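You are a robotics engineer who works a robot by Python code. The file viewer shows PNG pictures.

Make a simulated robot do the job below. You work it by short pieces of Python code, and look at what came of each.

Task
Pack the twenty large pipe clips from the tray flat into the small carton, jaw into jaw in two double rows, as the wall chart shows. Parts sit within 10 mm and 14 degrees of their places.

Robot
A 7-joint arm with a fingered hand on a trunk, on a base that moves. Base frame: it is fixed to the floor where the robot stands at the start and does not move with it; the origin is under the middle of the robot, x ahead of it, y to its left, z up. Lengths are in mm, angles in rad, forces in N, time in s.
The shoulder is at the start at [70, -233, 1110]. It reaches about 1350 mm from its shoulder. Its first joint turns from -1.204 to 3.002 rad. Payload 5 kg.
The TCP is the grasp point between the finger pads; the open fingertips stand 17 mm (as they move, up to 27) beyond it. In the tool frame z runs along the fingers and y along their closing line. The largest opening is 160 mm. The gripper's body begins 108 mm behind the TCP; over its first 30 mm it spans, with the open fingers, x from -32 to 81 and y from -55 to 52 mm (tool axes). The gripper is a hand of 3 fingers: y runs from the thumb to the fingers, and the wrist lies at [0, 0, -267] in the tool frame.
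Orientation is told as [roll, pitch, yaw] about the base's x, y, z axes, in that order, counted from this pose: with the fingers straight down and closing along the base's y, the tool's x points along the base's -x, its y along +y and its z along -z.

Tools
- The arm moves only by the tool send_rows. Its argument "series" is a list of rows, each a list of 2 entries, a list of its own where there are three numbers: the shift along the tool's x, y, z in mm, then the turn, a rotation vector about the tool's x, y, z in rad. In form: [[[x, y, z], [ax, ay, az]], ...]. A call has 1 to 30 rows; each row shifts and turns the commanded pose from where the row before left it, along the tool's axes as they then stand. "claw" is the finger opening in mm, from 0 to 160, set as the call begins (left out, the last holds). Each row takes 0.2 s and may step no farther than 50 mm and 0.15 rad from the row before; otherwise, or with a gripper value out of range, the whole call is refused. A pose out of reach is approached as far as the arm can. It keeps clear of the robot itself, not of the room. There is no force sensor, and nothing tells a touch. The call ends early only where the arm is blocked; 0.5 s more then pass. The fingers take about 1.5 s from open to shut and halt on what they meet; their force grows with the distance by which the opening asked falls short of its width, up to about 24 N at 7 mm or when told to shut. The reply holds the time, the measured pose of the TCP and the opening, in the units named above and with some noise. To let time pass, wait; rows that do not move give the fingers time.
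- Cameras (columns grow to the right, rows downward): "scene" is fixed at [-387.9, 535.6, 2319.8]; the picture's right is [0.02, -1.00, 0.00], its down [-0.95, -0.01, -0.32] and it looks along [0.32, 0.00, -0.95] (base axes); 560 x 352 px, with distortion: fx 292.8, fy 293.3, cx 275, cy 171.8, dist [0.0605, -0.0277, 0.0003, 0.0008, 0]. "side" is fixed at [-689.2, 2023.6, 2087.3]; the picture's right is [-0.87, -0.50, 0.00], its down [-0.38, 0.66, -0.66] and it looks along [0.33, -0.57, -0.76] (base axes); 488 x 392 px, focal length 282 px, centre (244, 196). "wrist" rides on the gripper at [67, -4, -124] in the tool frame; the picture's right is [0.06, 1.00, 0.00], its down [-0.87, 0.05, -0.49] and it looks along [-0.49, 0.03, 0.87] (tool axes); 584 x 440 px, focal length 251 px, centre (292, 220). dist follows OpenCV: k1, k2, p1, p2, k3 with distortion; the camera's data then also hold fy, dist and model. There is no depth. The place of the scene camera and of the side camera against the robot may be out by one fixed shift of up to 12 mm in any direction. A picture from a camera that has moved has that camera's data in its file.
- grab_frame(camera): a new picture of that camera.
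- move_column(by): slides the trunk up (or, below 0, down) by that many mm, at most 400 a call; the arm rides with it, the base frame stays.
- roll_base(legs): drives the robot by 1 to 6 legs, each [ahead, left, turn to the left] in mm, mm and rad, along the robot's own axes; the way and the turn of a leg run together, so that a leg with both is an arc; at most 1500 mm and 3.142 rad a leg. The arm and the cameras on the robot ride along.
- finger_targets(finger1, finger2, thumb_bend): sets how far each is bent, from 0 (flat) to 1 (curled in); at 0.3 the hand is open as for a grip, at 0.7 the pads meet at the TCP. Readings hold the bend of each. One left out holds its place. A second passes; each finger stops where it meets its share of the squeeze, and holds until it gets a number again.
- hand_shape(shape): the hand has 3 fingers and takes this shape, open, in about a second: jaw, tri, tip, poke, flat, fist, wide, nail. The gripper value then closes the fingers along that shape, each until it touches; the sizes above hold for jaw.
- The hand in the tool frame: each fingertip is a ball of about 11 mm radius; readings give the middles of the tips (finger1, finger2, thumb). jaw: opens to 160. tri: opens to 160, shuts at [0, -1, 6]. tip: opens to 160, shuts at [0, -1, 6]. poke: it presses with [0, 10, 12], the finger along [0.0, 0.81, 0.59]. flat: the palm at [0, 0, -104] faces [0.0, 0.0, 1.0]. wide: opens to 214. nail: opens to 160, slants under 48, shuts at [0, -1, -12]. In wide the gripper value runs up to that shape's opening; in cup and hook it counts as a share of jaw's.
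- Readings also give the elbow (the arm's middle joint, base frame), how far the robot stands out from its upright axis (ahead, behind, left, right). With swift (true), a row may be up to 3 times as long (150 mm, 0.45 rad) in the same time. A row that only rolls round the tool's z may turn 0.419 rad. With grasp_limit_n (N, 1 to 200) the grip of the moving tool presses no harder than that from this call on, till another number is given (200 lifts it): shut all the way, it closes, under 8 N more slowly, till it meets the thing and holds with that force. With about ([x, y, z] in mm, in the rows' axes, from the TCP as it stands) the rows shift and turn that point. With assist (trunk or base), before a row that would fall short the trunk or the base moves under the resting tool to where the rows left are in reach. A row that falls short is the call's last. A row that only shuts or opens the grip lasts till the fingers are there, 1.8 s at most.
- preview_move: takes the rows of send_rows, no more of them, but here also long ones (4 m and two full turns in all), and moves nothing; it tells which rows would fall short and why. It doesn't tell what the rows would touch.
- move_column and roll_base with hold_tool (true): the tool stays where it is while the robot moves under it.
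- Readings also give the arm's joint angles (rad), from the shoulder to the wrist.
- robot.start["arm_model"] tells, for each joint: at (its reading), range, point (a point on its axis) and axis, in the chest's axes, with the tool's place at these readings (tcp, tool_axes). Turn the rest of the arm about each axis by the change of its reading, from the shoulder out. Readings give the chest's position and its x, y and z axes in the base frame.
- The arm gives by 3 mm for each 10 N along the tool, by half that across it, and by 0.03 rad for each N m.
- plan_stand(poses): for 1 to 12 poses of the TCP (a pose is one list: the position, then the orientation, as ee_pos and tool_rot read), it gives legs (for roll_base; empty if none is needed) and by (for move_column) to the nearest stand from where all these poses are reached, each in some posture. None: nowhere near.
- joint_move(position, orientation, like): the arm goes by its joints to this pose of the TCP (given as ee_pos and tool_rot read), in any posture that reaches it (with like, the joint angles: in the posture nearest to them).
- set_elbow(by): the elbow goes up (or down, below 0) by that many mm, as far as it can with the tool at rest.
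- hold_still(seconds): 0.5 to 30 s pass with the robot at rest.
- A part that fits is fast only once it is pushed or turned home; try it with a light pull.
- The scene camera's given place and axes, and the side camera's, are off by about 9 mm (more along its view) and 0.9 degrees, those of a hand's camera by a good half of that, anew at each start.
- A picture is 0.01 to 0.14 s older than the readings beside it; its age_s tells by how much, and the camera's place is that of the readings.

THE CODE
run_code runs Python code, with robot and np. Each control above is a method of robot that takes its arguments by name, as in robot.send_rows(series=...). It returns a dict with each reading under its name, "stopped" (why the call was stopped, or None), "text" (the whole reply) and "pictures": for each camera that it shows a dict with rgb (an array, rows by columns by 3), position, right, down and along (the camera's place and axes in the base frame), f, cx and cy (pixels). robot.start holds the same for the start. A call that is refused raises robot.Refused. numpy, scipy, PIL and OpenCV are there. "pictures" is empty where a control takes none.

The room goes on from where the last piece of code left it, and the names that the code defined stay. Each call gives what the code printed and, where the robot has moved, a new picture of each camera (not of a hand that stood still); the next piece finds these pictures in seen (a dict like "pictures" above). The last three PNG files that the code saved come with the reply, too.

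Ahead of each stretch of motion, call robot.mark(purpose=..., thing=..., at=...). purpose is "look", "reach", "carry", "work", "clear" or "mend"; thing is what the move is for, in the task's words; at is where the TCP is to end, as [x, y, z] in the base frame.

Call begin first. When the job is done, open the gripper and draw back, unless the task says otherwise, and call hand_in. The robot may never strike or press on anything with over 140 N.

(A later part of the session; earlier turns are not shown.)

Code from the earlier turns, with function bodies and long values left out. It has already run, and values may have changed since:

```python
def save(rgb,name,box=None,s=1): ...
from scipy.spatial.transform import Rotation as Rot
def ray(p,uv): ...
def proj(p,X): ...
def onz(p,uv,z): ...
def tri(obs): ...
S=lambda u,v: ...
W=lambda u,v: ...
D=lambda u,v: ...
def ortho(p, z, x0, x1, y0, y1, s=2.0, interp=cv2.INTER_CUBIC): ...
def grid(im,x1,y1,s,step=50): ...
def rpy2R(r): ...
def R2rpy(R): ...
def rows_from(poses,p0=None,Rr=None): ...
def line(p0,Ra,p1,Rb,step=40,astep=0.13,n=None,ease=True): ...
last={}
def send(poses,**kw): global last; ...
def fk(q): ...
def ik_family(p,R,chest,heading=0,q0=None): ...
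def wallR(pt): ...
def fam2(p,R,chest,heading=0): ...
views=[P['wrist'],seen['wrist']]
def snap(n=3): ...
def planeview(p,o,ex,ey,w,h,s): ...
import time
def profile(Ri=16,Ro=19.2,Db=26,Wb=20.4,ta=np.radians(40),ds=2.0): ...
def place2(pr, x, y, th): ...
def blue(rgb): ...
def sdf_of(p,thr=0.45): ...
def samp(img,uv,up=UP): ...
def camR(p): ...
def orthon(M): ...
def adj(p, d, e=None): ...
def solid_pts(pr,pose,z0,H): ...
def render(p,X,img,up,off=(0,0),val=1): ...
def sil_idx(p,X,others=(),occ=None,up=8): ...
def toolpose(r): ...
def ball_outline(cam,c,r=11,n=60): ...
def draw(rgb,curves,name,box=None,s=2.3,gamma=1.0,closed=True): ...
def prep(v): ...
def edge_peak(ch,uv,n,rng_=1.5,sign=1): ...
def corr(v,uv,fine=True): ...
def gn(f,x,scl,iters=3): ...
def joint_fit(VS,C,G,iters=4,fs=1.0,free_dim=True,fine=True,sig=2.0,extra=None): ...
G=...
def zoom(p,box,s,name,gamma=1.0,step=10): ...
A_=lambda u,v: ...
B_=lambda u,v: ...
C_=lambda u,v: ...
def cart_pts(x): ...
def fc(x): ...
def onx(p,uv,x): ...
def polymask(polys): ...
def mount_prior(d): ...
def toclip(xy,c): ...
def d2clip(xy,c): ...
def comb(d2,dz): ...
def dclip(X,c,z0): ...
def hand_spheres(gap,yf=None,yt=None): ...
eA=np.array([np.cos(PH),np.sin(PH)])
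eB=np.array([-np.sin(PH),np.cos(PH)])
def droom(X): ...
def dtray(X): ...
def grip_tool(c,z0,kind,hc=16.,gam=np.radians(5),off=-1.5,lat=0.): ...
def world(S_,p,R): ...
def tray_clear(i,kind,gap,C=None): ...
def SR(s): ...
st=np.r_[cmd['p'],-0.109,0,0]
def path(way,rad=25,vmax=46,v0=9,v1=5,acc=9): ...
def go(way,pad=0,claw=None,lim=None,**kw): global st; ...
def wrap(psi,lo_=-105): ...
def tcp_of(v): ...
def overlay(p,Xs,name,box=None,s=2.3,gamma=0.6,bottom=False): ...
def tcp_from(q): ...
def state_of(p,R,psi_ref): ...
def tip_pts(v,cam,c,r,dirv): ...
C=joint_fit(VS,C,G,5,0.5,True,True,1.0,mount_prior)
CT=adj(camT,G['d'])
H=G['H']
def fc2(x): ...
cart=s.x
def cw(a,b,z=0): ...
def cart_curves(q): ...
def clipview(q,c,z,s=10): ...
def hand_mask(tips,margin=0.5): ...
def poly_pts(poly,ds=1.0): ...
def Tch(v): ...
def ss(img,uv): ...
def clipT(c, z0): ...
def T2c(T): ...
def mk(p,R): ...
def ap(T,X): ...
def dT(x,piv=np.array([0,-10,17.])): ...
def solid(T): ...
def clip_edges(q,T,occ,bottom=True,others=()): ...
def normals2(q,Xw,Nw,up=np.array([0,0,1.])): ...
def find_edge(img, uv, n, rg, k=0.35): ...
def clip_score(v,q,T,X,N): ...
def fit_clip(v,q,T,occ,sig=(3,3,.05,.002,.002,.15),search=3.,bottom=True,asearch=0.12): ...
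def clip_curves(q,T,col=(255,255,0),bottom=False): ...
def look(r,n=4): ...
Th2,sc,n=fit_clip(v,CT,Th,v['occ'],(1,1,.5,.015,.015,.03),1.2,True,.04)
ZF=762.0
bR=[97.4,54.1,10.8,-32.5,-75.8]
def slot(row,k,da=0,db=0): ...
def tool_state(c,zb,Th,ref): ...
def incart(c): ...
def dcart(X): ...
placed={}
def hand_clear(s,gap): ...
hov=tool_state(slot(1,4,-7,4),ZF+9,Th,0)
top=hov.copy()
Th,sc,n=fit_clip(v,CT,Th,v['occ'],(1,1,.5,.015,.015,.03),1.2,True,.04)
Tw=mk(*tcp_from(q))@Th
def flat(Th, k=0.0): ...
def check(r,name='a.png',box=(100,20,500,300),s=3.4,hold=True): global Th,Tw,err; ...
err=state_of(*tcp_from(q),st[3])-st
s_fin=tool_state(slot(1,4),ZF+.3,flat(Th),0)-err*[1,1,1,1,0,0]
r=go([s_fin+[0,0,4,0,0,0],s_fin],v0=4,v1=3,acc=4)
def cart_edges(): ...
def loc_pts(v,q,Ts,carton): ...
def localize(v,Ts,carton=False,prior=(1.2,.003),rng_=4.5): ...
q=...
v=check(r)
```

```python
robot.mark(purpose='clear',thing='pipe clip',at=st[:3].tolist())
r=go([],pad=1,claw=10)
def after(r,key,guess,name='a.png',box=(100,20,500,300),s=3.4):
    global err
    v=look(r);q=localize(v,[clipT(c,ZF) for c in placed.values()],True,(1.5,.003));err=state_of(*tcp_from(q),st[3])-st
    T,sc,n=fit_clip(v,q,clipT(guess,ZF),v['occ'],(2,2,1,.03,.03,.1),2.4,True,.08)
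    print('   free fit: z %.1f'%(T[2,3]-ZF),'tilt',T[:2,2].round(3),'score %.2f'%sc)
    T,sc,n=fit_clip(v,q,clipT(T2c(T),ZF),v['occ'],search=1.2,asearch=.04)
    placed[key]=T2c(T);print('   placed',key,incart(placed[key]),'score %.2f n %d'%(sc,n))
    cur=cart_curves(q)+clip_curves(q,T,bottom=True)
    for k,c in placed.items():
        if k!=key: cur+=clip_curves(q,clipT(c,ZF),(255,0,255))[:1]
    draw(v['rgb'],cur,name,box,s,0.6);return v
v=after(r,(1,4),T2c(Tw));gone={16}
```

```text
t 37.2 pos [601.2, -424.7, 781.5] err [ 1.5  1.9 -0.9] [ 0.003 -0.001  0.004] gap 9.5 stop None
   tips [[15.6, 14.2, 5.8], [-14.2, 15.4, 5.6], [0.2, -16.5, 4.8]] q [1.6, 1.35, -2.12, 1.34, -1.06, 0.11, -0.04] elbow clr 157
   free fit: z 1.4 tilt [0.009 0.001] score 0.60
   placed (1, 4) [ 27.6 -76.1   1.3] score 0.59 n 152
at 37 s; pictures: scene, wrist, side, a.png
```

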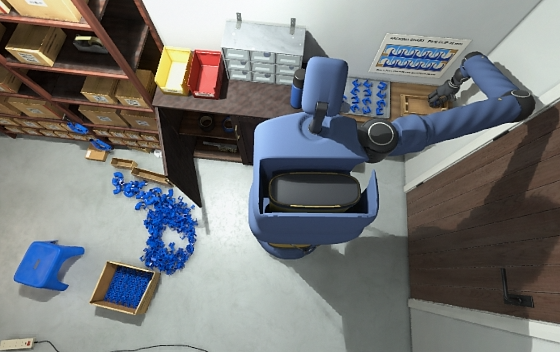

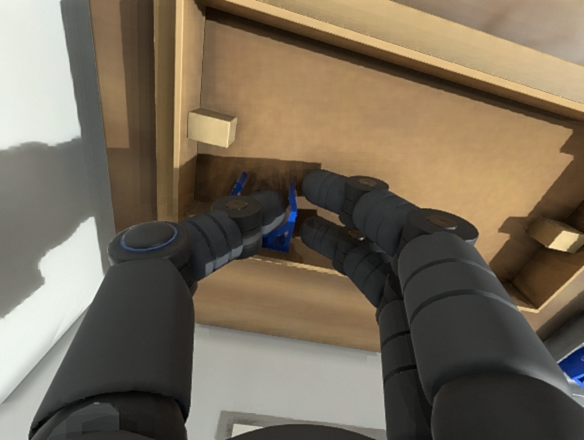

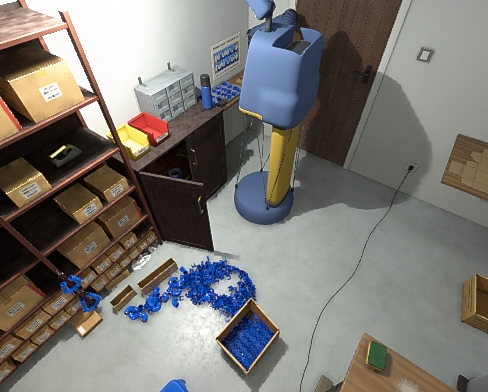

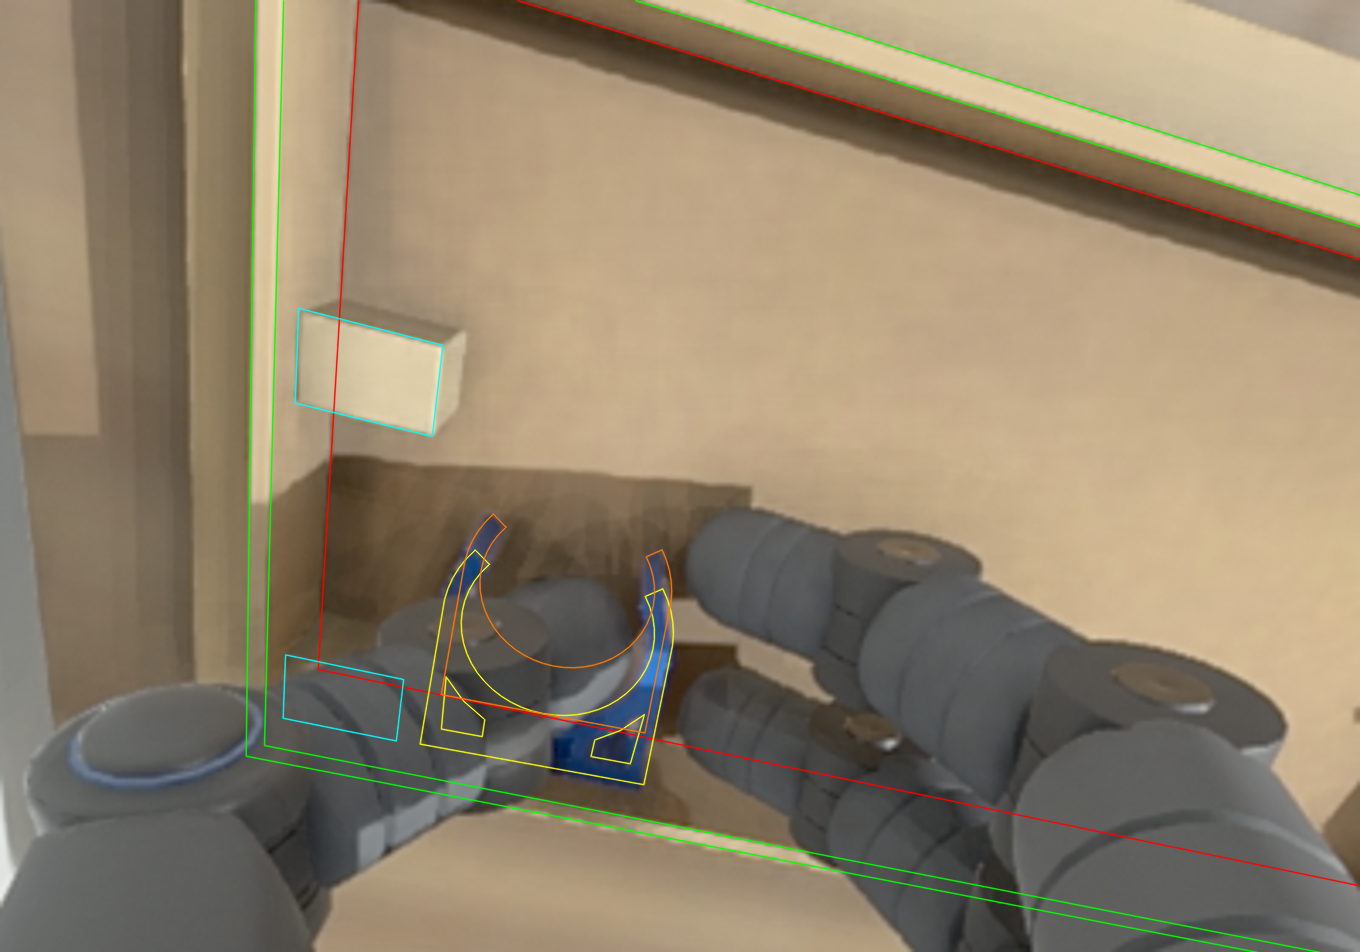

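```python
def refine_cart(vs):
    global cart
    for it in range(2):
        dat=[]
        for v in vs:
            q=localize(v,[],True,(1.2,.003));Xw,Nw=cart_edges();uv,n=normals2(q,Xw,Nw)
            ok=(uv[:,0]>8)&(uv[:,0]<575)&(uv[:,1]>8)&(uv[:,1]<420)&((Xw-q['position'])@q['along']>20)&(samp(v['occ2'],uv,1)<.5)
            t,w=find_edge(v['Lg'],uv[ok],n[ok],1.6,.15);w/=np.sqrt(1+(((uv[ok]-t)*n[ok]).sum(1)/.7)**2)
            dat.append((v,Xw[ok],t,n[ok],w))
        c0=cart.copy();cs_,sn=np.cos(c0[2]),np.sin(c0[2]);Rz=np.array([[cs_,-sn],[sn,cs_]])
        def warp(X,y):
            ab=(X[:,:2]-c0[:2])@Rz;ab=ab*[1+y[3]/c0[4],1+y[4]/c0[3]];R2=Rot.from_euler('z',c0[2]+y[2]).as_matrix()[:2,:2]
            return np.c_[ab@R2.T+c0[:2]+y[:2],X[:,2]+np.where(X[:,2]>785,y[5],y[6])]
        def f(x):
            return np.concatenate([w*((proj(adj(v,G['d'],x[7+6*k:13+6*k]),warp(X,x))-t)*n).sum(1) for k,(v,X,t,n,w) in enumerate(dat)]+[x[7:]/np.tile([.8]*3+[.002]*3,len(vs))])
        x,J=gn(f,np.r_[np.zeros(7),np.concatenate([v['e'] for v in vs])],np.r_[1,1,.003,1,1,1,1,np.tile([1]*3+[.003]*3,len(vs))],2)
        cart=c0.copy();cart[:3]+=x[:3];cart[4]+=x[3];cart[3]+=x[4];cart[7]+=x[5];cart[10]+=x[6];print(x[:7].round(3),cart.round(3))
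for v in views[2:6]: v['occ2']=v['occ']
refine_cart([views[3],views[4],views[5],views[10],views[11],views[13]])
ZF=763.0
placed.clear();v=after(r,(1,4),slot(1,4))
_hs=hand_spheres
def hand_spheres(gap,yf=None,yt=None):
    S_=_hs(gap,yf,yt);S_[S_[:,3]==60,3]=52;return S_
def grip_state(i,kind,tilt=0.,hc=16.5,**kw):
    p,ps=grip_tool(C[i],G['z0'],kind,hc,**kw);s=np.r_[p,wrap(ps),0,0]
    if tilt:
        s[4:]=-eB*np.radians(tilt);s[:3]=p+[0,0,-6.]-SR(s)[:,2]*6
    return s
def tray_eval(i,s,gap):
    S_=hand_spheres(gap);X=world(S_,s[:3],SR(s))
    dd={j:(dclip(X,C[j],G['z0'])-S_[:,3]).min() for j in range(20) if j!=i and np.linalg.norm(C[j,:2]-s[:2])<110}
    return (droom(X)-S_[:,3]).min(),(dtray(X)-S_[:,3]).min(),dd
OPT={}
for i in range(20):
    if i in gone: continue
    for k in(1,-1,0):
        for tl in(0,2,4,6,8):
            s=grip_state(i,k,tl);a=tray_eval(i,s,10 if k else 18)
            if a[0]>7: break
        if a[0]>7 and a[1]>1.5:
            OPT[i,k]=(s,tl,frozenset(j for j,d in a[2].items() if d<2 and j not in gone));print(i,k,'tilt',tl,'psi %.0f room %.0f rim %.1f'%(np.degrees(s[3]),a[0],a[1]),{j:round(float(d),1) for j,d in a[2].items() if d<3.5 and j not in gone})
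```

```text
[-1.173  1.022 -0.    -0.279 -0.715  0.723  0.816] [ 582.017 -364.603   -0.108  239.634  111.359    2.973  761.543  788.718   19.881   13.067   18.988    0.107]
[-0.01   0.029  0.    -0.014 -0.008  0.019  0.049] [ 582.007 -364.574   -0.108  239.625  111.345    2.973  761.543  788.737   19.881   13.067   19.037    0.107]
   free fit: z 1.2 tilt [-0.001 -0.009] score 0.62
   placed (1, 4) [ 27.4 -76.    1.3] score 0.59 n 153
0 1 tilt 4 psi 38 room 9 rim 11.0 {5: -7.2}
1 0 tilt 6 psi 32 room 7 rim 11.2 {6: -0.5}
2 0 tilt 6 psi 36 room 8 rim 13.8 {7: -9.3}
4 -1 tilt 8 psi 52 room 7 rim 18.3 {9: -8.3}
5 1 tilt 0 psi 15 room 14 rim 4.7 {10: 3.2}
5 -1 tilt 0 psi 185 room 23 rim 35.9 {6: -4.7}
5 0 tilt 0 psi -80 room 8 rim 17.6 {0: -8.6}
6 1 tilt 0 psi -1 room 66 rim 55.4 {5: -3.8, 10: 1.0}
6 -1 tilt 0 psi 169 room 34 rim 77.7 {11: 3.2}
6 0 tilt 0 psi -96 room 31 rim 34.6 {1: -5.3}
7 1 tilt 0 psi 55 room 62 rim 73.3 {12: -10.4}
7 -1 tilt 0 psi 225 room 32 rim 37.0 {2: -5.0, 8: 1.4}
7 0 tilt 0 psi -40 room 44 rim 41.3 {}
8 1 tilt 0 psi -76 room 28 rim 32.5 {3: -2.5}
8 -1 tilt 0 psi 94 room 57 rim 70.7 {13: -4.4}
8 0 tilt 0 psi 189 room 21 rim 54.9 {}
9 -1 tilt 0 psi -44 room 37 rim 23.8 {4: -1.8}
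9 0 tilt 0 psi 51 room 57 rim 24.7 {14: -1.2}
10 -1 tilt 0 psi 80 room 51 rim 19.3 {15: -5.7}
10 0 tilt 0 psi 175 room 37 rim 30.4 {}
11 1 tilt 0 psi 55 room 121 rim 37.0 {}
11 -1 tilt 0 psi 225 room 92 rim 77.6 {}
11 0 tilt 0 psi -40 room 103 rim 75.6 {6: -1.3}
12 1 tilt 0 psi -78 room 87 rim 75.4 {7: -8.0}
12 -1 tilt 0 psi 92 room 116 rim 37.0 {17: -6.7}
12 0 tilt 0 psi 187 room 81 rim 82.7 {13: -2.5}
13 1 tilt 0 psi 30 room 132 rim 41.0 {12: 1.9, 18: -3.0}
13 -1 tilt 0 psi 200 room 88 rim 60.4 {14: 2.9}
13 0 tilt 0 psi -65 room 93 rim 71.7 {8: -8.0}
14 1 tilt 0 psi 26 room 138 rim 23.3 {19: -10.2}
14 0 tilt 0 psi -69 room 97 rim 24.7 {9: -4.4}
15 -1 tilt 0 psi -103 room 15 rim 27.4 {10: -5.9}
15 0 tilt 0 psi -8 room 11 rim 2.3 {}
17 -1 tilt 0 psi 203 room 145 rim 23.8 {18: -6.7}
17 0 tilt 0 psi -62 room 150 rim 22.2 {12: -8.6}
18 1 tilt 0 psi 200 room 135 rim 32.7 {13: 3.3}
18 -1 tilt 0 psi 10 room 174 rim 10.9 {17: -4.6}
19 -1 tilt 0 psi -96 room 150 rim 16.4 {14: -5.2}
19 0 tilt 0 psi -1 room 180 rim 7.6 {}
at 37 s; pictures: a.png
```

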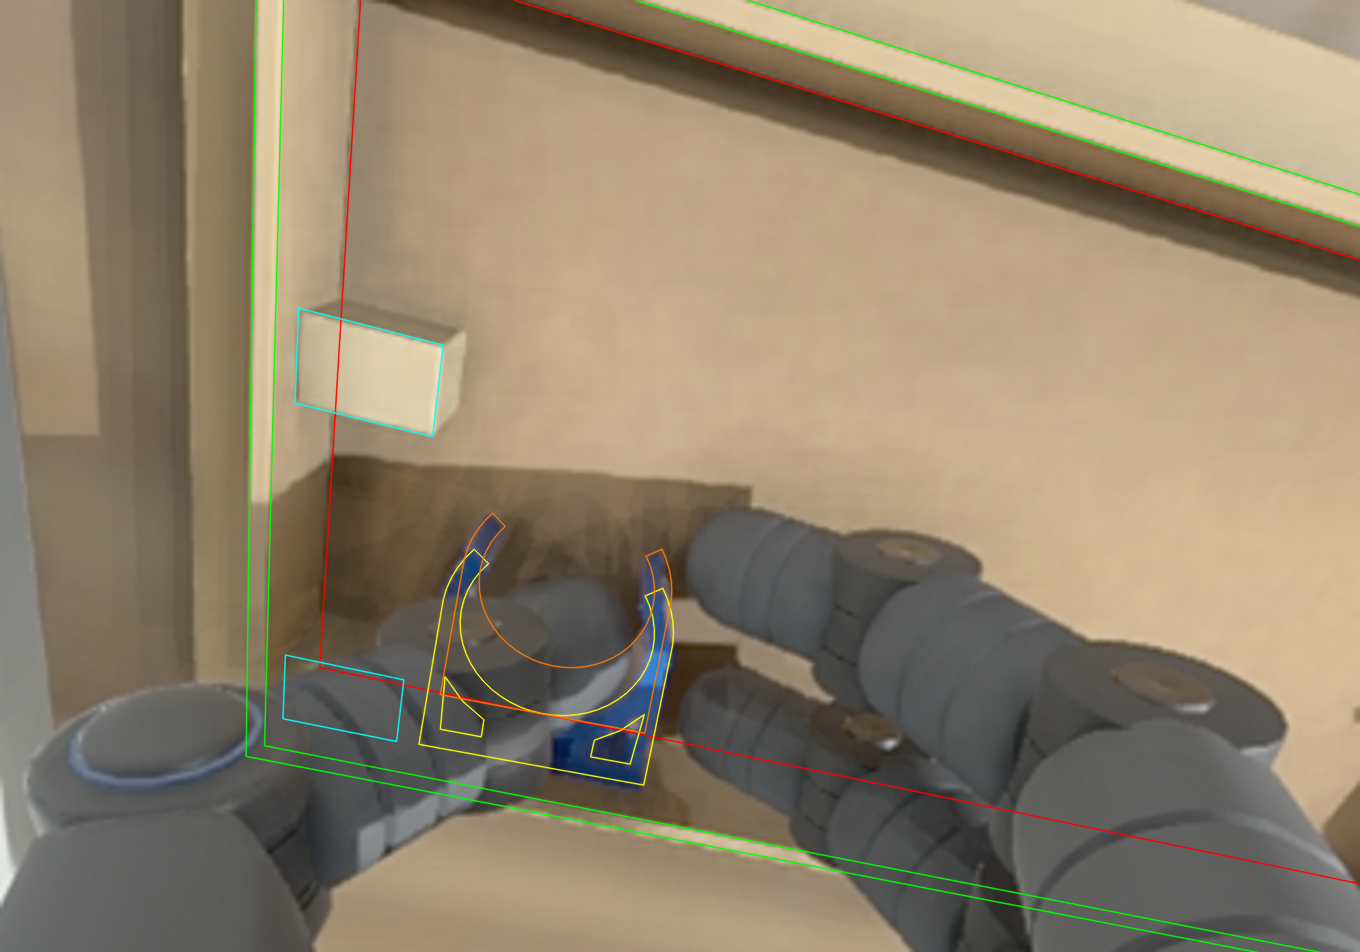

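```python
ZF=762.8;cart[10]=cart[6]+cart[10]-ZF;cart[6]=ZF
OPT={}
for i in range(20):
    if i in gone: continue
    for k in(1,-1,0):
        for tl in(0,2,4,6,8,10):
            s=grip_state(i,k,tl);a=tray_eval(i,s,10 if k else 17)
            if a[0]>5.5: break
        if a[0]>5.5 and a[1]>1.5 and (tl<=8 or i==3):
            OPT[i,k]=(s,tl,frozenset(j for j,d in a[2].items() if d<2.3 and j not in gone))
print([(k,v[1],set(v[2])) for k,v in OPT.items() if k[0]<5])
def slot_opts(row,k):
    if row==1: return {1:4,} if k>0 else {-1:164}
    if row==4: return {-1:-16} if k>0 else {1:184}
    if row==2: return {-1:-16} if k==4 else ({0:84,-1:-16} if k>0 else {0:84,1:184})
    if row==3: return {-1:164} if k==0 else ({0:-96,1:4} if k==4 else {0:-96,1:4,-1:164})
beam=[(0.,frozenset(gone),(3,4,4,4),2.,())]   # next k for rows 1,2,3,4
for step in range(19):
    nb={}
    for cost,g_,pr_,ps,seq in beam:
        k1,k2,k3,k4=pr_;opts=[]
        if k1>=0: opts.append((1,k1))
        if k2>=0 and k1<k2: opts.append((2,k2))
        if k4>=0: opts.append((4,k4))
        if k3>=0 and k2<0 and k4<0: opts.append((3,k3))
        for row,k in opts:
            for kind,pp in slot_opts(row,k).items():
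                for i in range(20):
                    if i in g_ or (i,kind) not in OPT: continue
                    s,tl,need=OPT[i,kind]
                    if not need<=g_: continue
                    pg=np.degrees(s[3]);pen=0
                    if pg>212 or pg<-98: pen+=6
                    if tl and row in(1,4): pen+=tl*.5
                    if tl and row==3: pen+=tl*.7
                    if kind and row in(2,3): pen+=1
                    if seq and seq[-1][2]!=row: pen+=1.2
                    c=cost+max(abs(pg-ps)/8,11)+max(abs(pg-pp)/8,11)+.01*(abs(pg-ps)+abs(pg-pp))+pen
                    p2_=list(pr_);p2_[row-1]-=1;key=(g_|{i},tuple(p2_),pp)
                    if key not in nb or nb[key][0]>c: nb[key]=(c,key[0],key[1],pp,seq+((i,kind,row,k,round(pg),pp,tl),))
    beam=sorted(nb.values(),key=lambda x:x[0])[:30000]
    if not beam: print('dead',step);break
for b in beam[:2]:
    print(b[0]);[print('  ',x) for x in b[4]]
```

```text
[((0, 1), 2, {5}), ((1, 0), 6, {6}), ((2, 0), 4, {7}), ((4, -1), 8, {9})]
dead 18
at 37 s; pictures: none, as the robot has not moved
```

```python
for i,k in((3,0),(1,0),(2,0),(4,-1),(0,1)):
  for tl in(0,4,8,12):
    s=grip_state(i,k,tl);S_=hand_spheres(10 if k else 17);X=world(S_,s[:3],SR(s));d=droom(X)-S_[:,3];j=d.argmin()
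    print(i,tl,round(d[j],1),S_[j].round(0),'tip heights',(X[[0,19,38],2]-G['z0']).round(1))
```

```text
3 0 -7.8 [  0. -55. -58.  16.] tip heights [16.  16.  17.4]
3 4 -3.2 [  0. -55. -58.  16.] tip heights [14.3 15.5 18.6]
3 8 1.5 [  0. -55. -58.  16.] tip heights [12.6 15.  19.7]
3 12 6.5 [  0. -55. -58.  16.] tip heights [10.9 14.5 20.9]
1 0 -3.1 [ -15.  -35. -124.   20.] tip heights [16.  16.  17.4]
1 4 4.9 [  0. -55. -58.  16.] tip heights [14.3 16.  18.3]
1 8 9.6 [  0. -55. -58.  16.] tip heights [12.7 16.  19.2]
1 12 14.4 [  0. -55. -58.  16.] tip heights [11. 16. 20.]
2 0 -0.5 [ -15.  -35. -124.   20.] tip heights [16.  16.  17.4]
2 4 5.7 [  0. -55. -58.  16.] tip heights [14.3 15.9 18.4]
2 8 10.5 [  0. -55. -58.  16.] tip heights [12.6 15.7 19.3]
2 12 15.3 [  0. -55. -58.  16.] tip heights [10.9 15.6 20.3]
4 0 -2.3 [  0. -53. -58.  16.] tip heights [16.  16.  17.4]
4 4 2.2 [  0. -53. -58.  16.] tip heights [14.5 15.6 18.4]
4 8 7.0 [  0. -53. -58.  16.] tip heights [13.  15.2 19.4]
4 12 12.0 [  0. -53. -58.  16.] tip heights [11.5 14.8 20.4]
0 0 2.3 [ -15.  -35. -124.   20.] tip heights [16.  16.  17.4]
0 4 9.0 [  0. -53. -58.  16.] tip heights [14.5 16.  18.2]
0 8 13.7 [  0. -53. -58.  16.] tip heights [12.9 16.  19. ]
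0 12 18.6 [  0. -53. -58.  16.] tip heights [11.4 16.  19.8]
at 37 s; pictures: none, as the robot has not moved
```

```python
s=grip_state(3,0,12,hc=17.5);a=tray_eval(3,s,17);print(a);OPT[3,0]=(s,12,frozenset(j for j,d in a[2].items() if d<2.3))
beam=[(0.,frozenset(gone),(3,4,4,4),2.,())]
for step in range(19):
    nb={}
    for cost,g_,pr_,ps,seq in beam:
        k1,k2,k3,k4=pr_;opts=[]
        if k1>=0: opts.append((1,k1))
        if k2>=0 and k1<k2: opts.append((2,k2))
        if k4>=0: opts.append((4,k4))
        if k3>=0 and k2<0 and k4<0: opts.append((3,k3))
        for row,k in opts:
            for kind,pp in slot_opts(row,k).items():
                for i in range(20):
                    if i in g_ or (i,kind) not in OPT: continue
                    s,tl,need=OPT[i,kind]
                    if not need<=g_: continue
                    pg=np.degrees(s[3]);pen=0
                    if pg>212 or pg<-98: pen+=6
                    if tl and row in(1,4): pen+=tl*.5
                    if tl and (row==3 or (row==2 and k4<=k)): pen+=tl*1.5
                    if kind and row in(2,3): pen+=1
                    if seq and seq[-1][2]!=row: pen+=1.2
                    c=cost+max(abs(pg-ps)/8,11)+max(abs(pg-pp)/8,11)+.01*(abs(pg-ps)+abs(pg-pp))+pen
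                    p2_=list(pr_);p2_[row-1]-=1;key=(g_|{i},tuple(p2_),pp)
                    if key not in nb or nb[key][0]>c: nb[key]=(c,key[0],key[1],pp,seq+((i,kind,row,k,round(pg),pp,tl),))
    beam=sorted(nb.values(),key=lambda x:x[0])[:60000]
    if not beam: print('dead',step);break
for b in beam[:1]:
    print(b[0]);[print('  ',x) for x in b[4]]
```

```text
(np.float64(6.490491854293282), np.float64(11.605505801676705), {2: np.float64(6.450176239013672), 4: np.float64(46.94117626174835), 7: np.float64(13.484892079088375), 8: np.float64(-6.809298872306751), 9: np.float64(58.537998495017426)})
561.9755171063513
   (11, 1, 1, 3, 55, 4, 0)
   (6, -1, 2, 4, 169, -16, 0)
   (19, 0, 2, 3, -1, 84, 0)
   (18, 1, 1, 2, 200, 4, 0)
   (14, 1, 1, 1, 26, 4, 0)
   (1, 0, 2, 2, 32, 84, 6)
   (13, -1, 1, 0, 200, 164, 0)
   (17, -1, 4, 4, 203, -16, 0)
   (9, 0, 2, 1, 51, 84, 0)
   (8, -1, 4, 3, 94, -16, 0)
   (3, 0, 2, 0, 49, 84, 12)
   (12, -1, 4, 2, 92, -16, 0)
   (4, -1, 4, 1, 52, -16, 8)
   (7, 1, 4, 0, 55, 184, 0)
   (2, 0, 3, 4, 36, -96, 4)
   (15, 0, 3, 3, -8, -96, 0)
   (5, 1, 3, 2, 15, 4, 0)
   (0, 1, 3, 1, 38, 4, 2)
   (10, -1, 3, 0, 80, 164, 0)
at 37 s; pictures: none, as the robot has not moved
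```

```python
def search(start,ps0,armpen=6,width=60000):
    beam=[(0.,frozenset(gone),start,ps0,())]
    for step in range(20-len(gone)):
        nb={}
        for cost,g_,pr_,ps,seq in beam:
            k1,k2,k3,k4=pr_;opts=[]
            if k1>=0: opts.append((1,k1))
            if k2>=0 and k1<k2: opts.append((2,k2))
            if k4>=0: opts.append((4,k4))
            if k3>=0 and k2<0 and k4<0: opts.append((3,k3))
            for row,k in opts:
                for kind,pp in slot_opts(row,k).items():
                    for i in range(20):
                        if i in g_ or (i,kind) not in OPT: continue
                        s,tl,need=OPT[i,kind]
                        if not need<=g_: continue
                        pg=np.degrees(s[3]);pen=0
                        if pg>212 or pg<-98: pen+=6
                        if tl and row in(1,4): pen+=tl*.5
                        if tl and (row==3 or (row==2 and k4<=k)): pen+=tl*1.5
                        if kind and row in(2,3): pen+=armpen
                        if seq and seq[-1][2]!=row: pen+=1.2
                        c=cost+max(abs(pg-ps)/8,11)+max(abs(pg-pp)/8,11)+.01*(abs(pg-ps)+abs(pg-pp))+pen
                        p2_=list(pr_);p2_[row-1]-=1;key=(g_|{i},tuple(p2_),pp)
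                        if key not in nb or nb[key][0]>c: nb[key]=(c,key[0],key[1],pp,seq+((i,kind,row,k,round(pg),pp,tl),))
        beam=sorted(nb.values(),key=lambda x:x[0])[:width]
        if not beam: print('dead',step);return
    b=beam[0];print(b[0]);[print('  ',x) for x in b[4]];return b[4]
t=time.time();plan=search((3,4,4,4),2.,7,200000);print(time.time()-t)
```

```text
581.9370077311034
   (5, 1, 1, 3, 15, 4, 0)
   (6, -1, 2, 4, 169, -16, 0)
   (19, 0, 2, 3, -1, 84, 0)
   (18, 1, 1, 2, 200, 4, 0)
   (14, 1, 1, 1, 26, 4, 0)
   (1, 0, 2, 2, 32, 84, 6)
   (13, -1, 1, 0, 200, 164, 0)
   (17, -1, 4, 4, 203, -16, 0)
   (9, 0, 2, 1, 51, 84, 0)
   (8, -1, 4, 3, 94, -16, 0)
   (3, 0, 2, 0, 49, 84, 12)
   (12, -1, 4, 2, 92, -16, 0)
   (4, -1, 4, 1, 52, -16, 8)
   (7, 1, 4, 0, 55, 184, 0)
   (2, 0, 3, 4, 36, -96, 4)
   (11, 0, 3, 3, -40, -96, 0)
   (15, 0, 3, 2, -8, -96, 0)
   (0, 1, 3, 1, 38, 4, 2)
   (10, -1, 3, 0, 80, 164, 0)
9.045163631439209
at 37 s; pictures: none, as the robot has not moved
```

```python
def search(filled,ps0,armpen=7,width=100000):
    beam=[(0.,frozenset(gone),frozenset(filled),ps0,())]
    for step in range(20-len(gone)):
        nb={}
        for cost,g_,F,ps,seq in beam:
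            opts=[]
            for row in(1,4):
                ks=[k for k in(4,3,2,1) if (row,k) not in F]
                if ks: opts.append((row,ks[0]))
                if (row,0) not in F: opts.append((row,0))
            ks=[k for k in(4,3,2,1,0) if (2,k) not in F]
            if ks and (1,ks[0]) in F: opts.append((2,ks[0]))
            if len(F)>=15: opts.append((3,19-len(F)))
            for row,k in opts:
                for kind,pp in slot_opts(row,k).items():
                    for i in range(20):
                        if i in g_ or (i,kind) not in OPT: continue
                        s,tl,need=OPT[i,kind]
                        if not need<=g_: continue
                        pg=np.degrees(s[3]);pen=0
                        if pg>212 or pg<-98: pen+=6
                        if tl and row in(1,4): pen+=tl*(1.5 if k<2 and (row,1-k) in F else .5)
                        if tl and (row==3 or (row==2 and (4,k) in F)): pen+=tl*1.5
                        if kind and row in(2,3): pen+=armpen
                        if seq and seq[-1][2]!=row: pen+=1.2
                        c=cost+max(abs(pg-ps)/8,11)+max(abs(pg-pp)/8,11)+.01*(abs(pg-ps)+abs(pg-pp))+pen
                        key=(g_|{i},F|{(row,k)},pp)
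                        if key not in nb or nb[key][0]>c: nb[key]=(c,key[0],key[1],pp,seq+((i,kind,row,k,round(pg),pp,tl),))
        beam=sorted(nb.values(),key=lambda x:x[0])[:width]
        if not beam: print('dead',step);return
    b=beam[0];print(b[0]);[print('  ',x) for x in b[4]];return b[4]
t=time.time();plan=search(placed.keys(),2.,7,150000);print(time.time()-t)
```

```text
551.1261028442085
   (5, 1, 1, 3, 15, 4, 0)
   (0, 1, 1, 2, 38, 4, 2)
   (6, -1, 2, 4, 169, -16, 0)
   (19, 0, 2, 3, -1, 84, 0)
   (13, -1, 1, 0, 200, 164, 0)
   (18, 1, 4, 0, 200, 184, 0)
   (17, -1, 4, 4, 203, -16, 0)
   (14, 1, 1, 1, 26, 4, 0)
   (8, -1, 4, 3, 94, -16, 0)
   (1, 0, 2, 2, 32, 84, 6)
   (3, 0, 2, 1, 49, 84, 12)
   (9, 0, 2, 0, 51, 84, 0)
   (4, -1, 4, 2, 52, -16, 8)
   (12, -1, 4, 1, 92, -16, 0)
   (15, 0, 3, 4, -8, -96, 0)
   (7, 0, 3, 3, -40, -96, 0)
   (11, 0, 3, 2, -40, -96, 0)
   (2, 0, 3, 1, 36, -96, 4)
   (10, -1, 3, 0, 80, 164, 0)
31.414045333862305
at 37 s; pictures: none, as the robot has not moved
```

```python
ZT=836.
def path_clear(way,gap,skip=(),**kw):
    ss_=[st]+path([st]+list(way),**kw);S_=hand_spheres(gap);m=dict(room=99,cart=99,clip=99)
    for a,b in zip(ss_[:-1],ss_[1:]):
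        for t in(.5,1):
            s=a+(b-a)*t;X=world(S_,s[:3],SR(s));m['room']=min(m['room'],(droom(X)-S_[:,3]).min())
            if s[2]<812:
                m['cart']=min(m['cart'],(dcart(X)-S_[:,3]).min())
                for j in range(20):
                    if j not in gone and j not in skip and np.linalg.norm(C[j,:2]-s[:2])<110: m['clip']=min(m['clip'],(dclip(X,C[j],G['z0'])-S_[:,3]).min())
    return {k:round(float(x),1) for k,x in m.items()},len(ss_)-1
def tray_look(r,i,name='a.png',draw_=True):
    global err
    v=look(r);Ts=[clipT(C[j],G['z0']) for j in range(20) if j not in gone]
    q=localize(v,Ts,False,(1.2,.003));err=state_of(*tcp_from(q),st[3])-st
    T,sc,n=fit_clip(v,q,clipT(C[i],G['z0']),v['occ'],(1.5,1.5,.05,.002,.002,.04),1.8,True,.04)
    print('   loc e',v['e'].round(3),'rms %.2f nw %.0f'%(v['rms'],v['nw']),'err',err.round(3),'| clip',i,'moved',(T2c(T)[:2]-C[i,:2]).round(1),round((np.degrees(T2c(T)[2]-C[i,2])+180)%360-180,1),'score %.2f n %d'%(sc,n))
    if draw_:
        cur=clip_curves(q,T,bottom=True)
        for j in range(20):
            if j not in gone and j!=i and ((np.r_[C[j,:2],780]-q['position'])@q['along'])>50: cur+=clip_curves(q,clipT(C[j],G['z0']),(255,0,255))[:1]
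        draw(v['rgb'],cur,name,(130,90,450,330),3,0.55)
    return v,q,T,sc
def approach(i,kind,tilt=0,hc=16.,via=()):
    global job
    job=dict(i=i,kind=kind,tilt=tilt,hc=hc,gap=10 if kind else 18)
    g=grip_state(i,kind,tilt,hc,gam=np.radians(8));hov=g+[0,0,21,0,0,0]
    if tilt: hov[:2]-=eA*4
    top=hov.copy();top[2]=ZT+6
    if tilt: top[:2]-=eA*14
    up=st.copy();up[2]=ZT
    way=[up]+list(via)+[top,hov];cl,n=path_clear(way,job['gap'],(i,));print('path',cl,n,'goal',g.round(2))
    assert cl['room']>4 and cl['clip']>2,cl
    robot.mark(purpose='reach',thing='pipe clip',at=g[:3].tolist())
    r=go(way,claw=job['gap'] if abs(last['finger_gap']-job['gap'])>3 else None)
    v,q,T,sc=tray_look(r,i)
    if sc>.3: C[i]=T2c(T)
def grasp(name='b.png'):
    global Th
    i=job['i'];g=grip_state(i,job['kind'],job['tilt'],job['hc'],gam=np.radians(8));print('clear',[np.round(x,1) if not isinstance(x,dict) else {j:round(float(d),1) for j,d in x.items() if d<5 and j not in gone} for x in tray_eval(i,g,job['gap'])])
    s=g-err*[1,1,1,1,0,0];way=[s]
    if job['tilt']: way=[s+[0,0,13,0,0,0],s]
    go(way,v0=6,v1=3.5,acc=6)
    r=go([],pad=1,claw=0,lim=8)
    v=look(r);q=localize(v,[clipT(C[j],G['z0']) for j in range(20) if j not in gone and j!=i],False,(1.2,.003)) if len(gone)<17 else adj(v,G['d'])
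    T,sc,n=fit_clip(v,q,clipT(C[i],G['z0']),v['occ'],(3,3,.3,.004,.004,.12),3.,True,.12)
    Th=np.linalg.inv(mk(*tcp_from(q)))@T;gone.add(i)
    print('   in hand',Th[:3,3].round(1),'ang %.1f'%np.degrees(np.arctan2(Th[1,1],Th[0,1])),'tilt',Th[:2,2].round(3),'score %.2f n %d'%(sc,n),'moved',(T2c(T)[:2]-C[i,:2]).round(1))
    draw(v['rgb'],clip_curves(CT,Th,bottom=True),name,(200,130,370,290),4,0.5)
robot.mark(purpose='clear',thing='pipe clip',at=[st[0],st[1],ZT])
approach(5,1)
```

```text
path {'room': 15.0, 'cart': 9.1, 'clip': 12.2} 21 goal [699.67 214.67 784.68   0.31   0.     0.  ]
t 41.9 pos [698.5, 215.5, 807.3] err [-1.2  0.8  1.6] [0.001 0.001 0.003] gap 9.9 stop None
   tips [[14.9, 15.2, 6.1], [-14.2, 15.4, 5.6], [0.0, -16.5, 4.8]] q [1.56, 0.67, -1.98, 1.85, -1.18, -0.13, 0.84] elbow clr 405
   loc e [ 0.433 -0.1   -0.783 -0.001 -0.001 -0.   ] rms 0.39 nw 287 err [-0.691 -0.45   0.933 -0.    -0.002 -0.001] | clip 5 moved [ 0.8 -0.4] 2.2 score 0.38 n 158
at 42 s; pictures: scene, wrist, side, a.png
```

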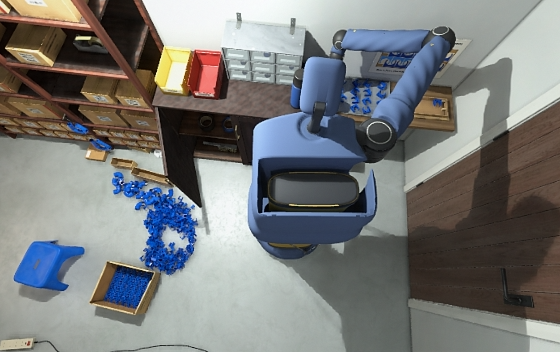

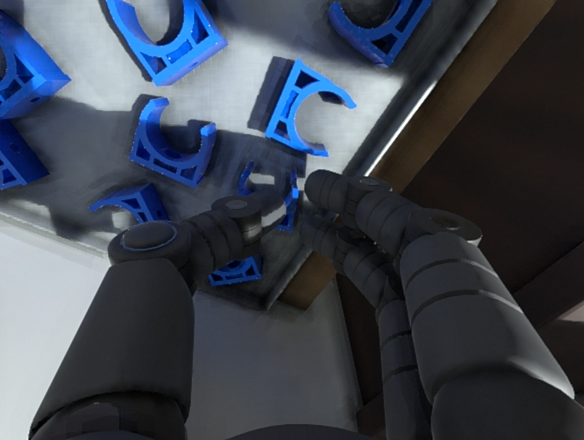

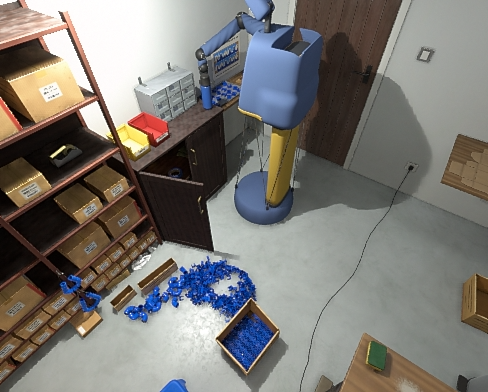

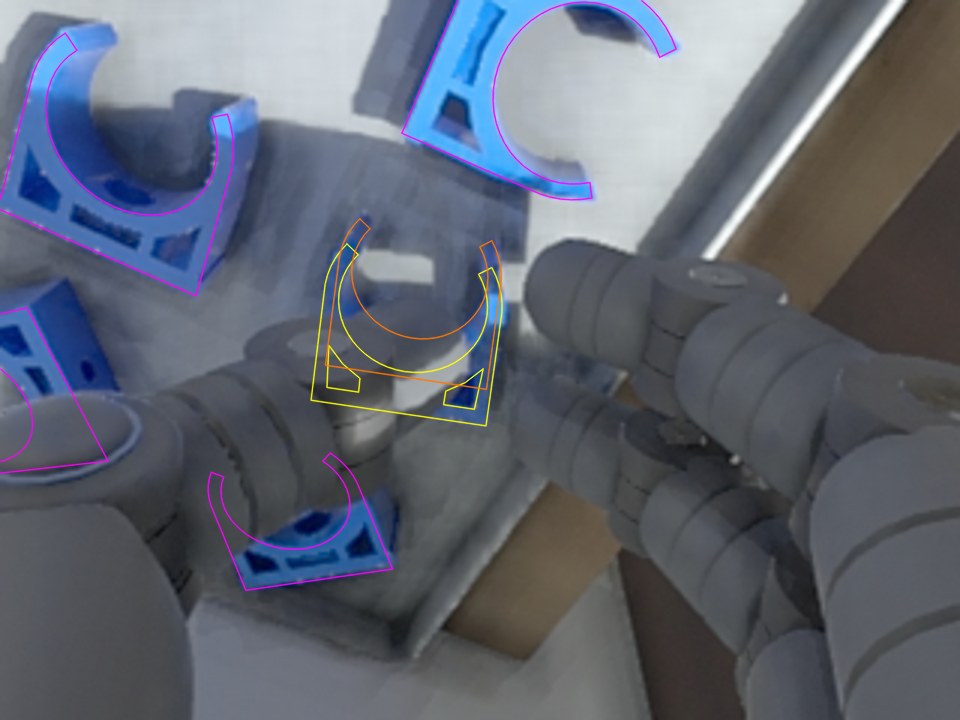

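```python
errC=np.array([1.4,0.2,1.5,0.004,0,0])
def carry(row,k,da,db,zh,target=None,via=(),ref=None):
    c=slot(row,k) if target is None else target
    if ref is None: ref=np.radians(slot_opts(row,k)[job['kind']])
    job.update(key=(row,k),c=c,ref=ref)
    T0=Th if job['tilt'] else flat(Th)
    ch=c.copy();ch[:2]+=(cw(da,db)-cw(0,0))[:2]
    hov=tool_state(ch,ZF+zh,T0,ref)-errC*[1,1,1,1,0,0];top=hov.copy();top[2]=ZT+6
    up=st.copy();up[2]=ZT-2
    if job['tilt']: up[:2]-=eA*10
    way=[up]+list(via)+[top,hov];cl,n=path_clear(way,1);print('path',cl,n,'hover',hov.round(2),hand_clear(hov+errC,1))
    assert cl['room']>4,cl
    robot.mark(purpose='carry',thing='pipe clip',at=tool_state(c,ZF,T0,ref)[:3].tolist())
    r=go(way,v0=7);return check(r)
v=views[-1]
for j in (0,6,10):
    T,sc,n=fit_clip(v,v['q'],clipT(C[j],G['z0']),v['occ'],(1,1,.05,.002,.002,.03),1.2,True,.04);print(j,(T2c(T)[:2]-C[j,:2]).round(1),round((np.degrees(T2c(T)[2]-C[j,2])+180)%360-180,1),round(sc,2),n)
grasp()
v=carry(1,3,-7,5,9)
```

```text
0 [-0.5 -0.2] 1.3 0.63 136
6 [ 0.1 -0.2] 0.0 0.46 348
10 [-0.1  0.7] 0.4 0.65 274
clear [np.float64(15.8), np.float64(4.6), {10: 0.7}]
t 42.8 pos [699.9, 215.3, 784.2] err [-0.7  0.8  0.5] [ 0.004 -0.004 -0.001] gap 10.0 stop None
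   tips [[14.9, 15.2, 6.1], [-15.1, 14.6, 5.8], [0.0, -16.5, 4.8]] q [1.53, 0.67, -1.98, 1.83, -1.15, -0.15, 0.79] elbow clr 408
t 43.9 pos [700.1, 215.5, 784.0] err [-0.5  1.   0.3] [ 0.004 -0.004 -0.001] gap 0.7 stop None
   tips [[14.9, 9.1, 5.9], [-14.8, 11.7, 6.3], [-0.5, -11.1, 4.1]] q [1.53, 0.67, -1.98, 1.83, -1.15, -0.15, 0.79] elbow clr 408
   in hand [  0.7 -14.7  21.9] ang 10.7 tilt [-0.006 -0.002] score 0.36 n 101 moved [0.3 1.6]
path {'room': 16.9, 'cart': 16.0, 'clip': 2.3} 20 hover [ 597.26 -379.6   792.21    0.07   -0.     -0.  ] {'room': np.float64(97.5), 'cart': np.float64(14.7), 'clips': np.float64(19.7)}
t 48.4 pos [597.7, -379.5, 793.4] err [0.4 0.1 1.2] [ 0.001 -0.005  0.002] gap 0.0 stop None
   tips [[14.9, 9.1, 5.9], [-15.0, 10.8, 5.6], [-0.6, -11.2, 5.1]] q [1.61, 1.38, -2.07, 1.47, -1.1, 0.05, 0.02] elbow clr 153
   loc e [0.544 0.439 0.506 0.002 0.002 0.   ] rms 0.26 nw 427 err [-0.187 -0.685  1.704  0.002  0.004  0.   ]
   held [ 18.4 -29.4  -0.7] z 9.3 in hand [  1.1 -15.6  21.7] tilt [ 0.005 -0.01 ] score 0.56 n 96
at 48 s; pictures: scene, wrist, side, b.png, a.png
```

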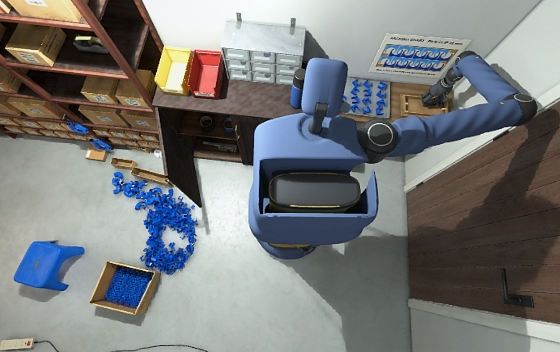

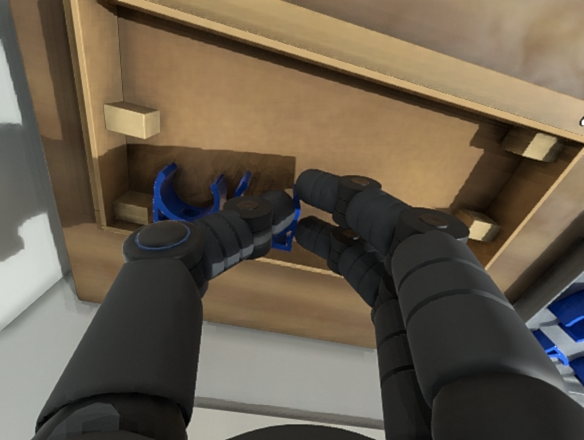

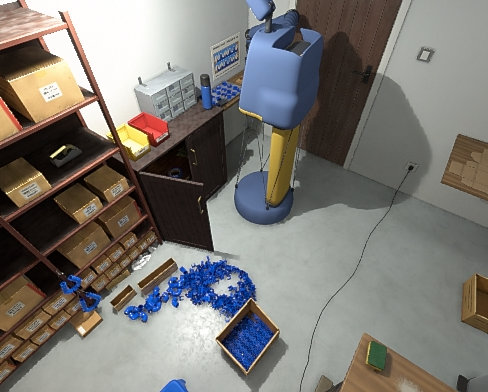

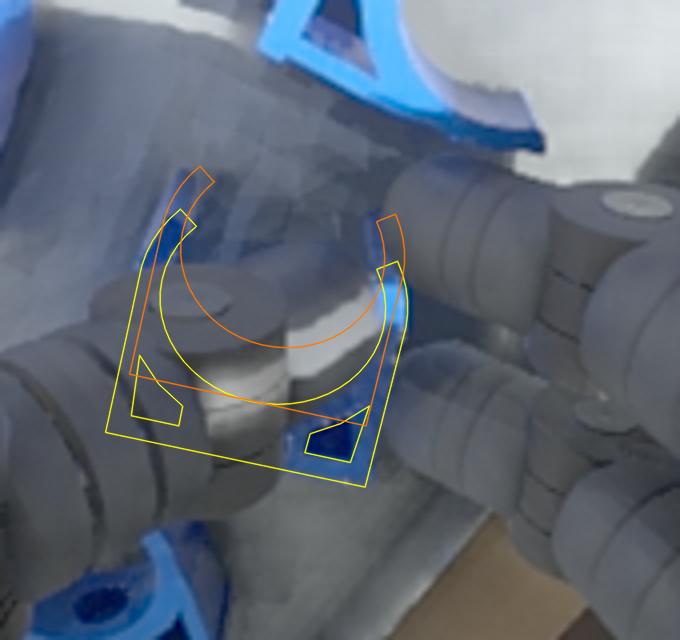

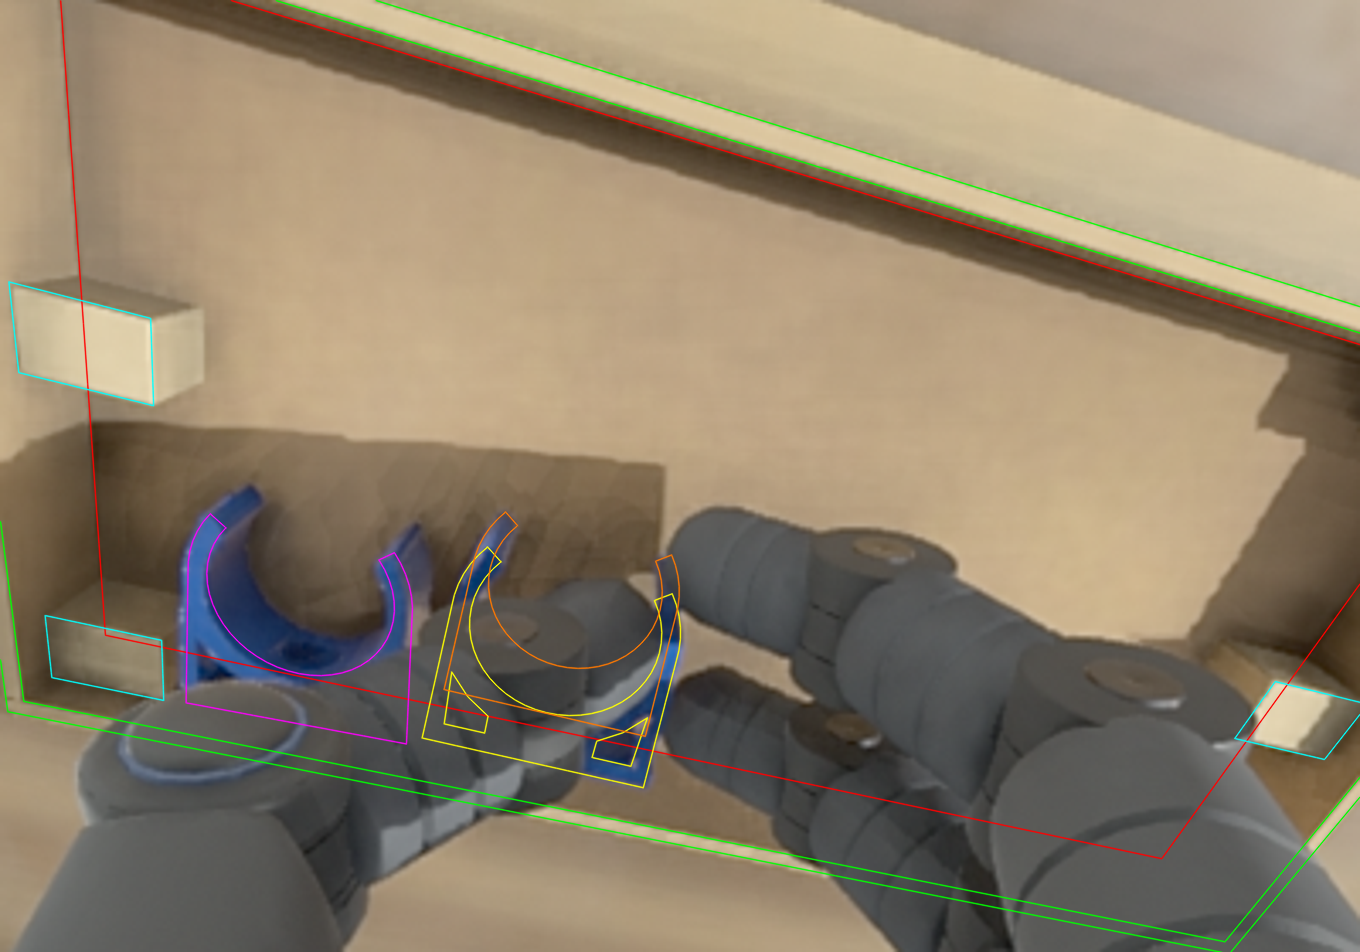

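```python
bR=[97.2,54.0,10.8,-32.4,-75.5]
def settle(zb,c=None,dang=None,mid=4,box=(100,20,500,300)):
    c=(job['c'] if c is None else c).copy();job['c']=c.copy()
    if dang is None: dang=-1.2*job['kind']
    c[2]+=np.radians(dang);T0=Th if job['tilt'] else flat(Th)
    s=tool_state(c,ZF+zb,T0,job['ref']);print('   final clear',hand_clear(s,1),hand_clear(s,job['gap']))
    s=s-err*[1,1,1,1,0,0]
    r=go(([s+[0,0,mid,0,0,0]] if mid else [])+[s],v0=4,v1=3,acc=4);v=check(r,box=box)
    d=T2c(Tw)-c;return np.linalg.norm(d[:2]),Tw[2,3]-ZF
def release(name='a.png',gap=None):
    global errC
    robot.mark(purpose='clear',thing='pipe clip',at=st[:3].tolist())
    r=go([],pad=1,claw=gap or job['gap']);v=after(r,job['key'],T2c(Tw),name);errC=errC*.4+err*.6;return v
e_,z_=settle(0.4,slot(1,3,0,-0.6))
if e_<1.5 and z_<3: release()
```

```text
final clear {'room': np.float64(92.3), 'cart': np.float64(7.0), 'clips': np.float64(10.9)} {'room': np.float64(91.1), 'cart': np.float64(7.8), 'clips': np.float64(7.6)}
t 49.3 pos [607.1, -382.6, 783.8] err [1.2 1.2 0.6] [ 0.007 -0.002 -0.   ] gap 0.0 stop None
   tips [[14.9, 9.1, 5.9], [-15.0, 10.8, 5.6], [-0.6, -11.2, 5.1]] q [1.63, 1.35, -2.13, 1.44, -1.08, 0.08, 0.03] elbow clr 158
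   loc e [-0.316 -0.397 -1.214  0.003  0.003  0.001] rms 0.31 nw 354 err [-0.271 -0.709  1.797  0.002  0.006  0.001]
   held [ 27.6 -31.8  -2.6] z 0.6 in hand [  0.6 -14.7  21.5] tilt [ 0.007 -0.003] score 0.46 n 102
t 50.2 pos [605.8, -384.2, 782.6] err [-0.1 -0.4 -0.6] [ 0.005 -0.004 -0.   ] gap 7.6 stop None
   tips [[14.3, 14.1, 6.0], [-15.2, 14.1, 5.3], [-0.3, -14.5, 5.0]] q [1.63, 1.35, -2.13, 1.44, -1.07, 0.07, 0.03] elbow clr 156
   free fit: z 1.5 tilt [-0.044  0.001] score 0.61
   placed (1, 3) [ 27.5 -32.6  -0.1] score 0.58 n 148
at 50 s; pictures: scene, wrist, side, a.png
```

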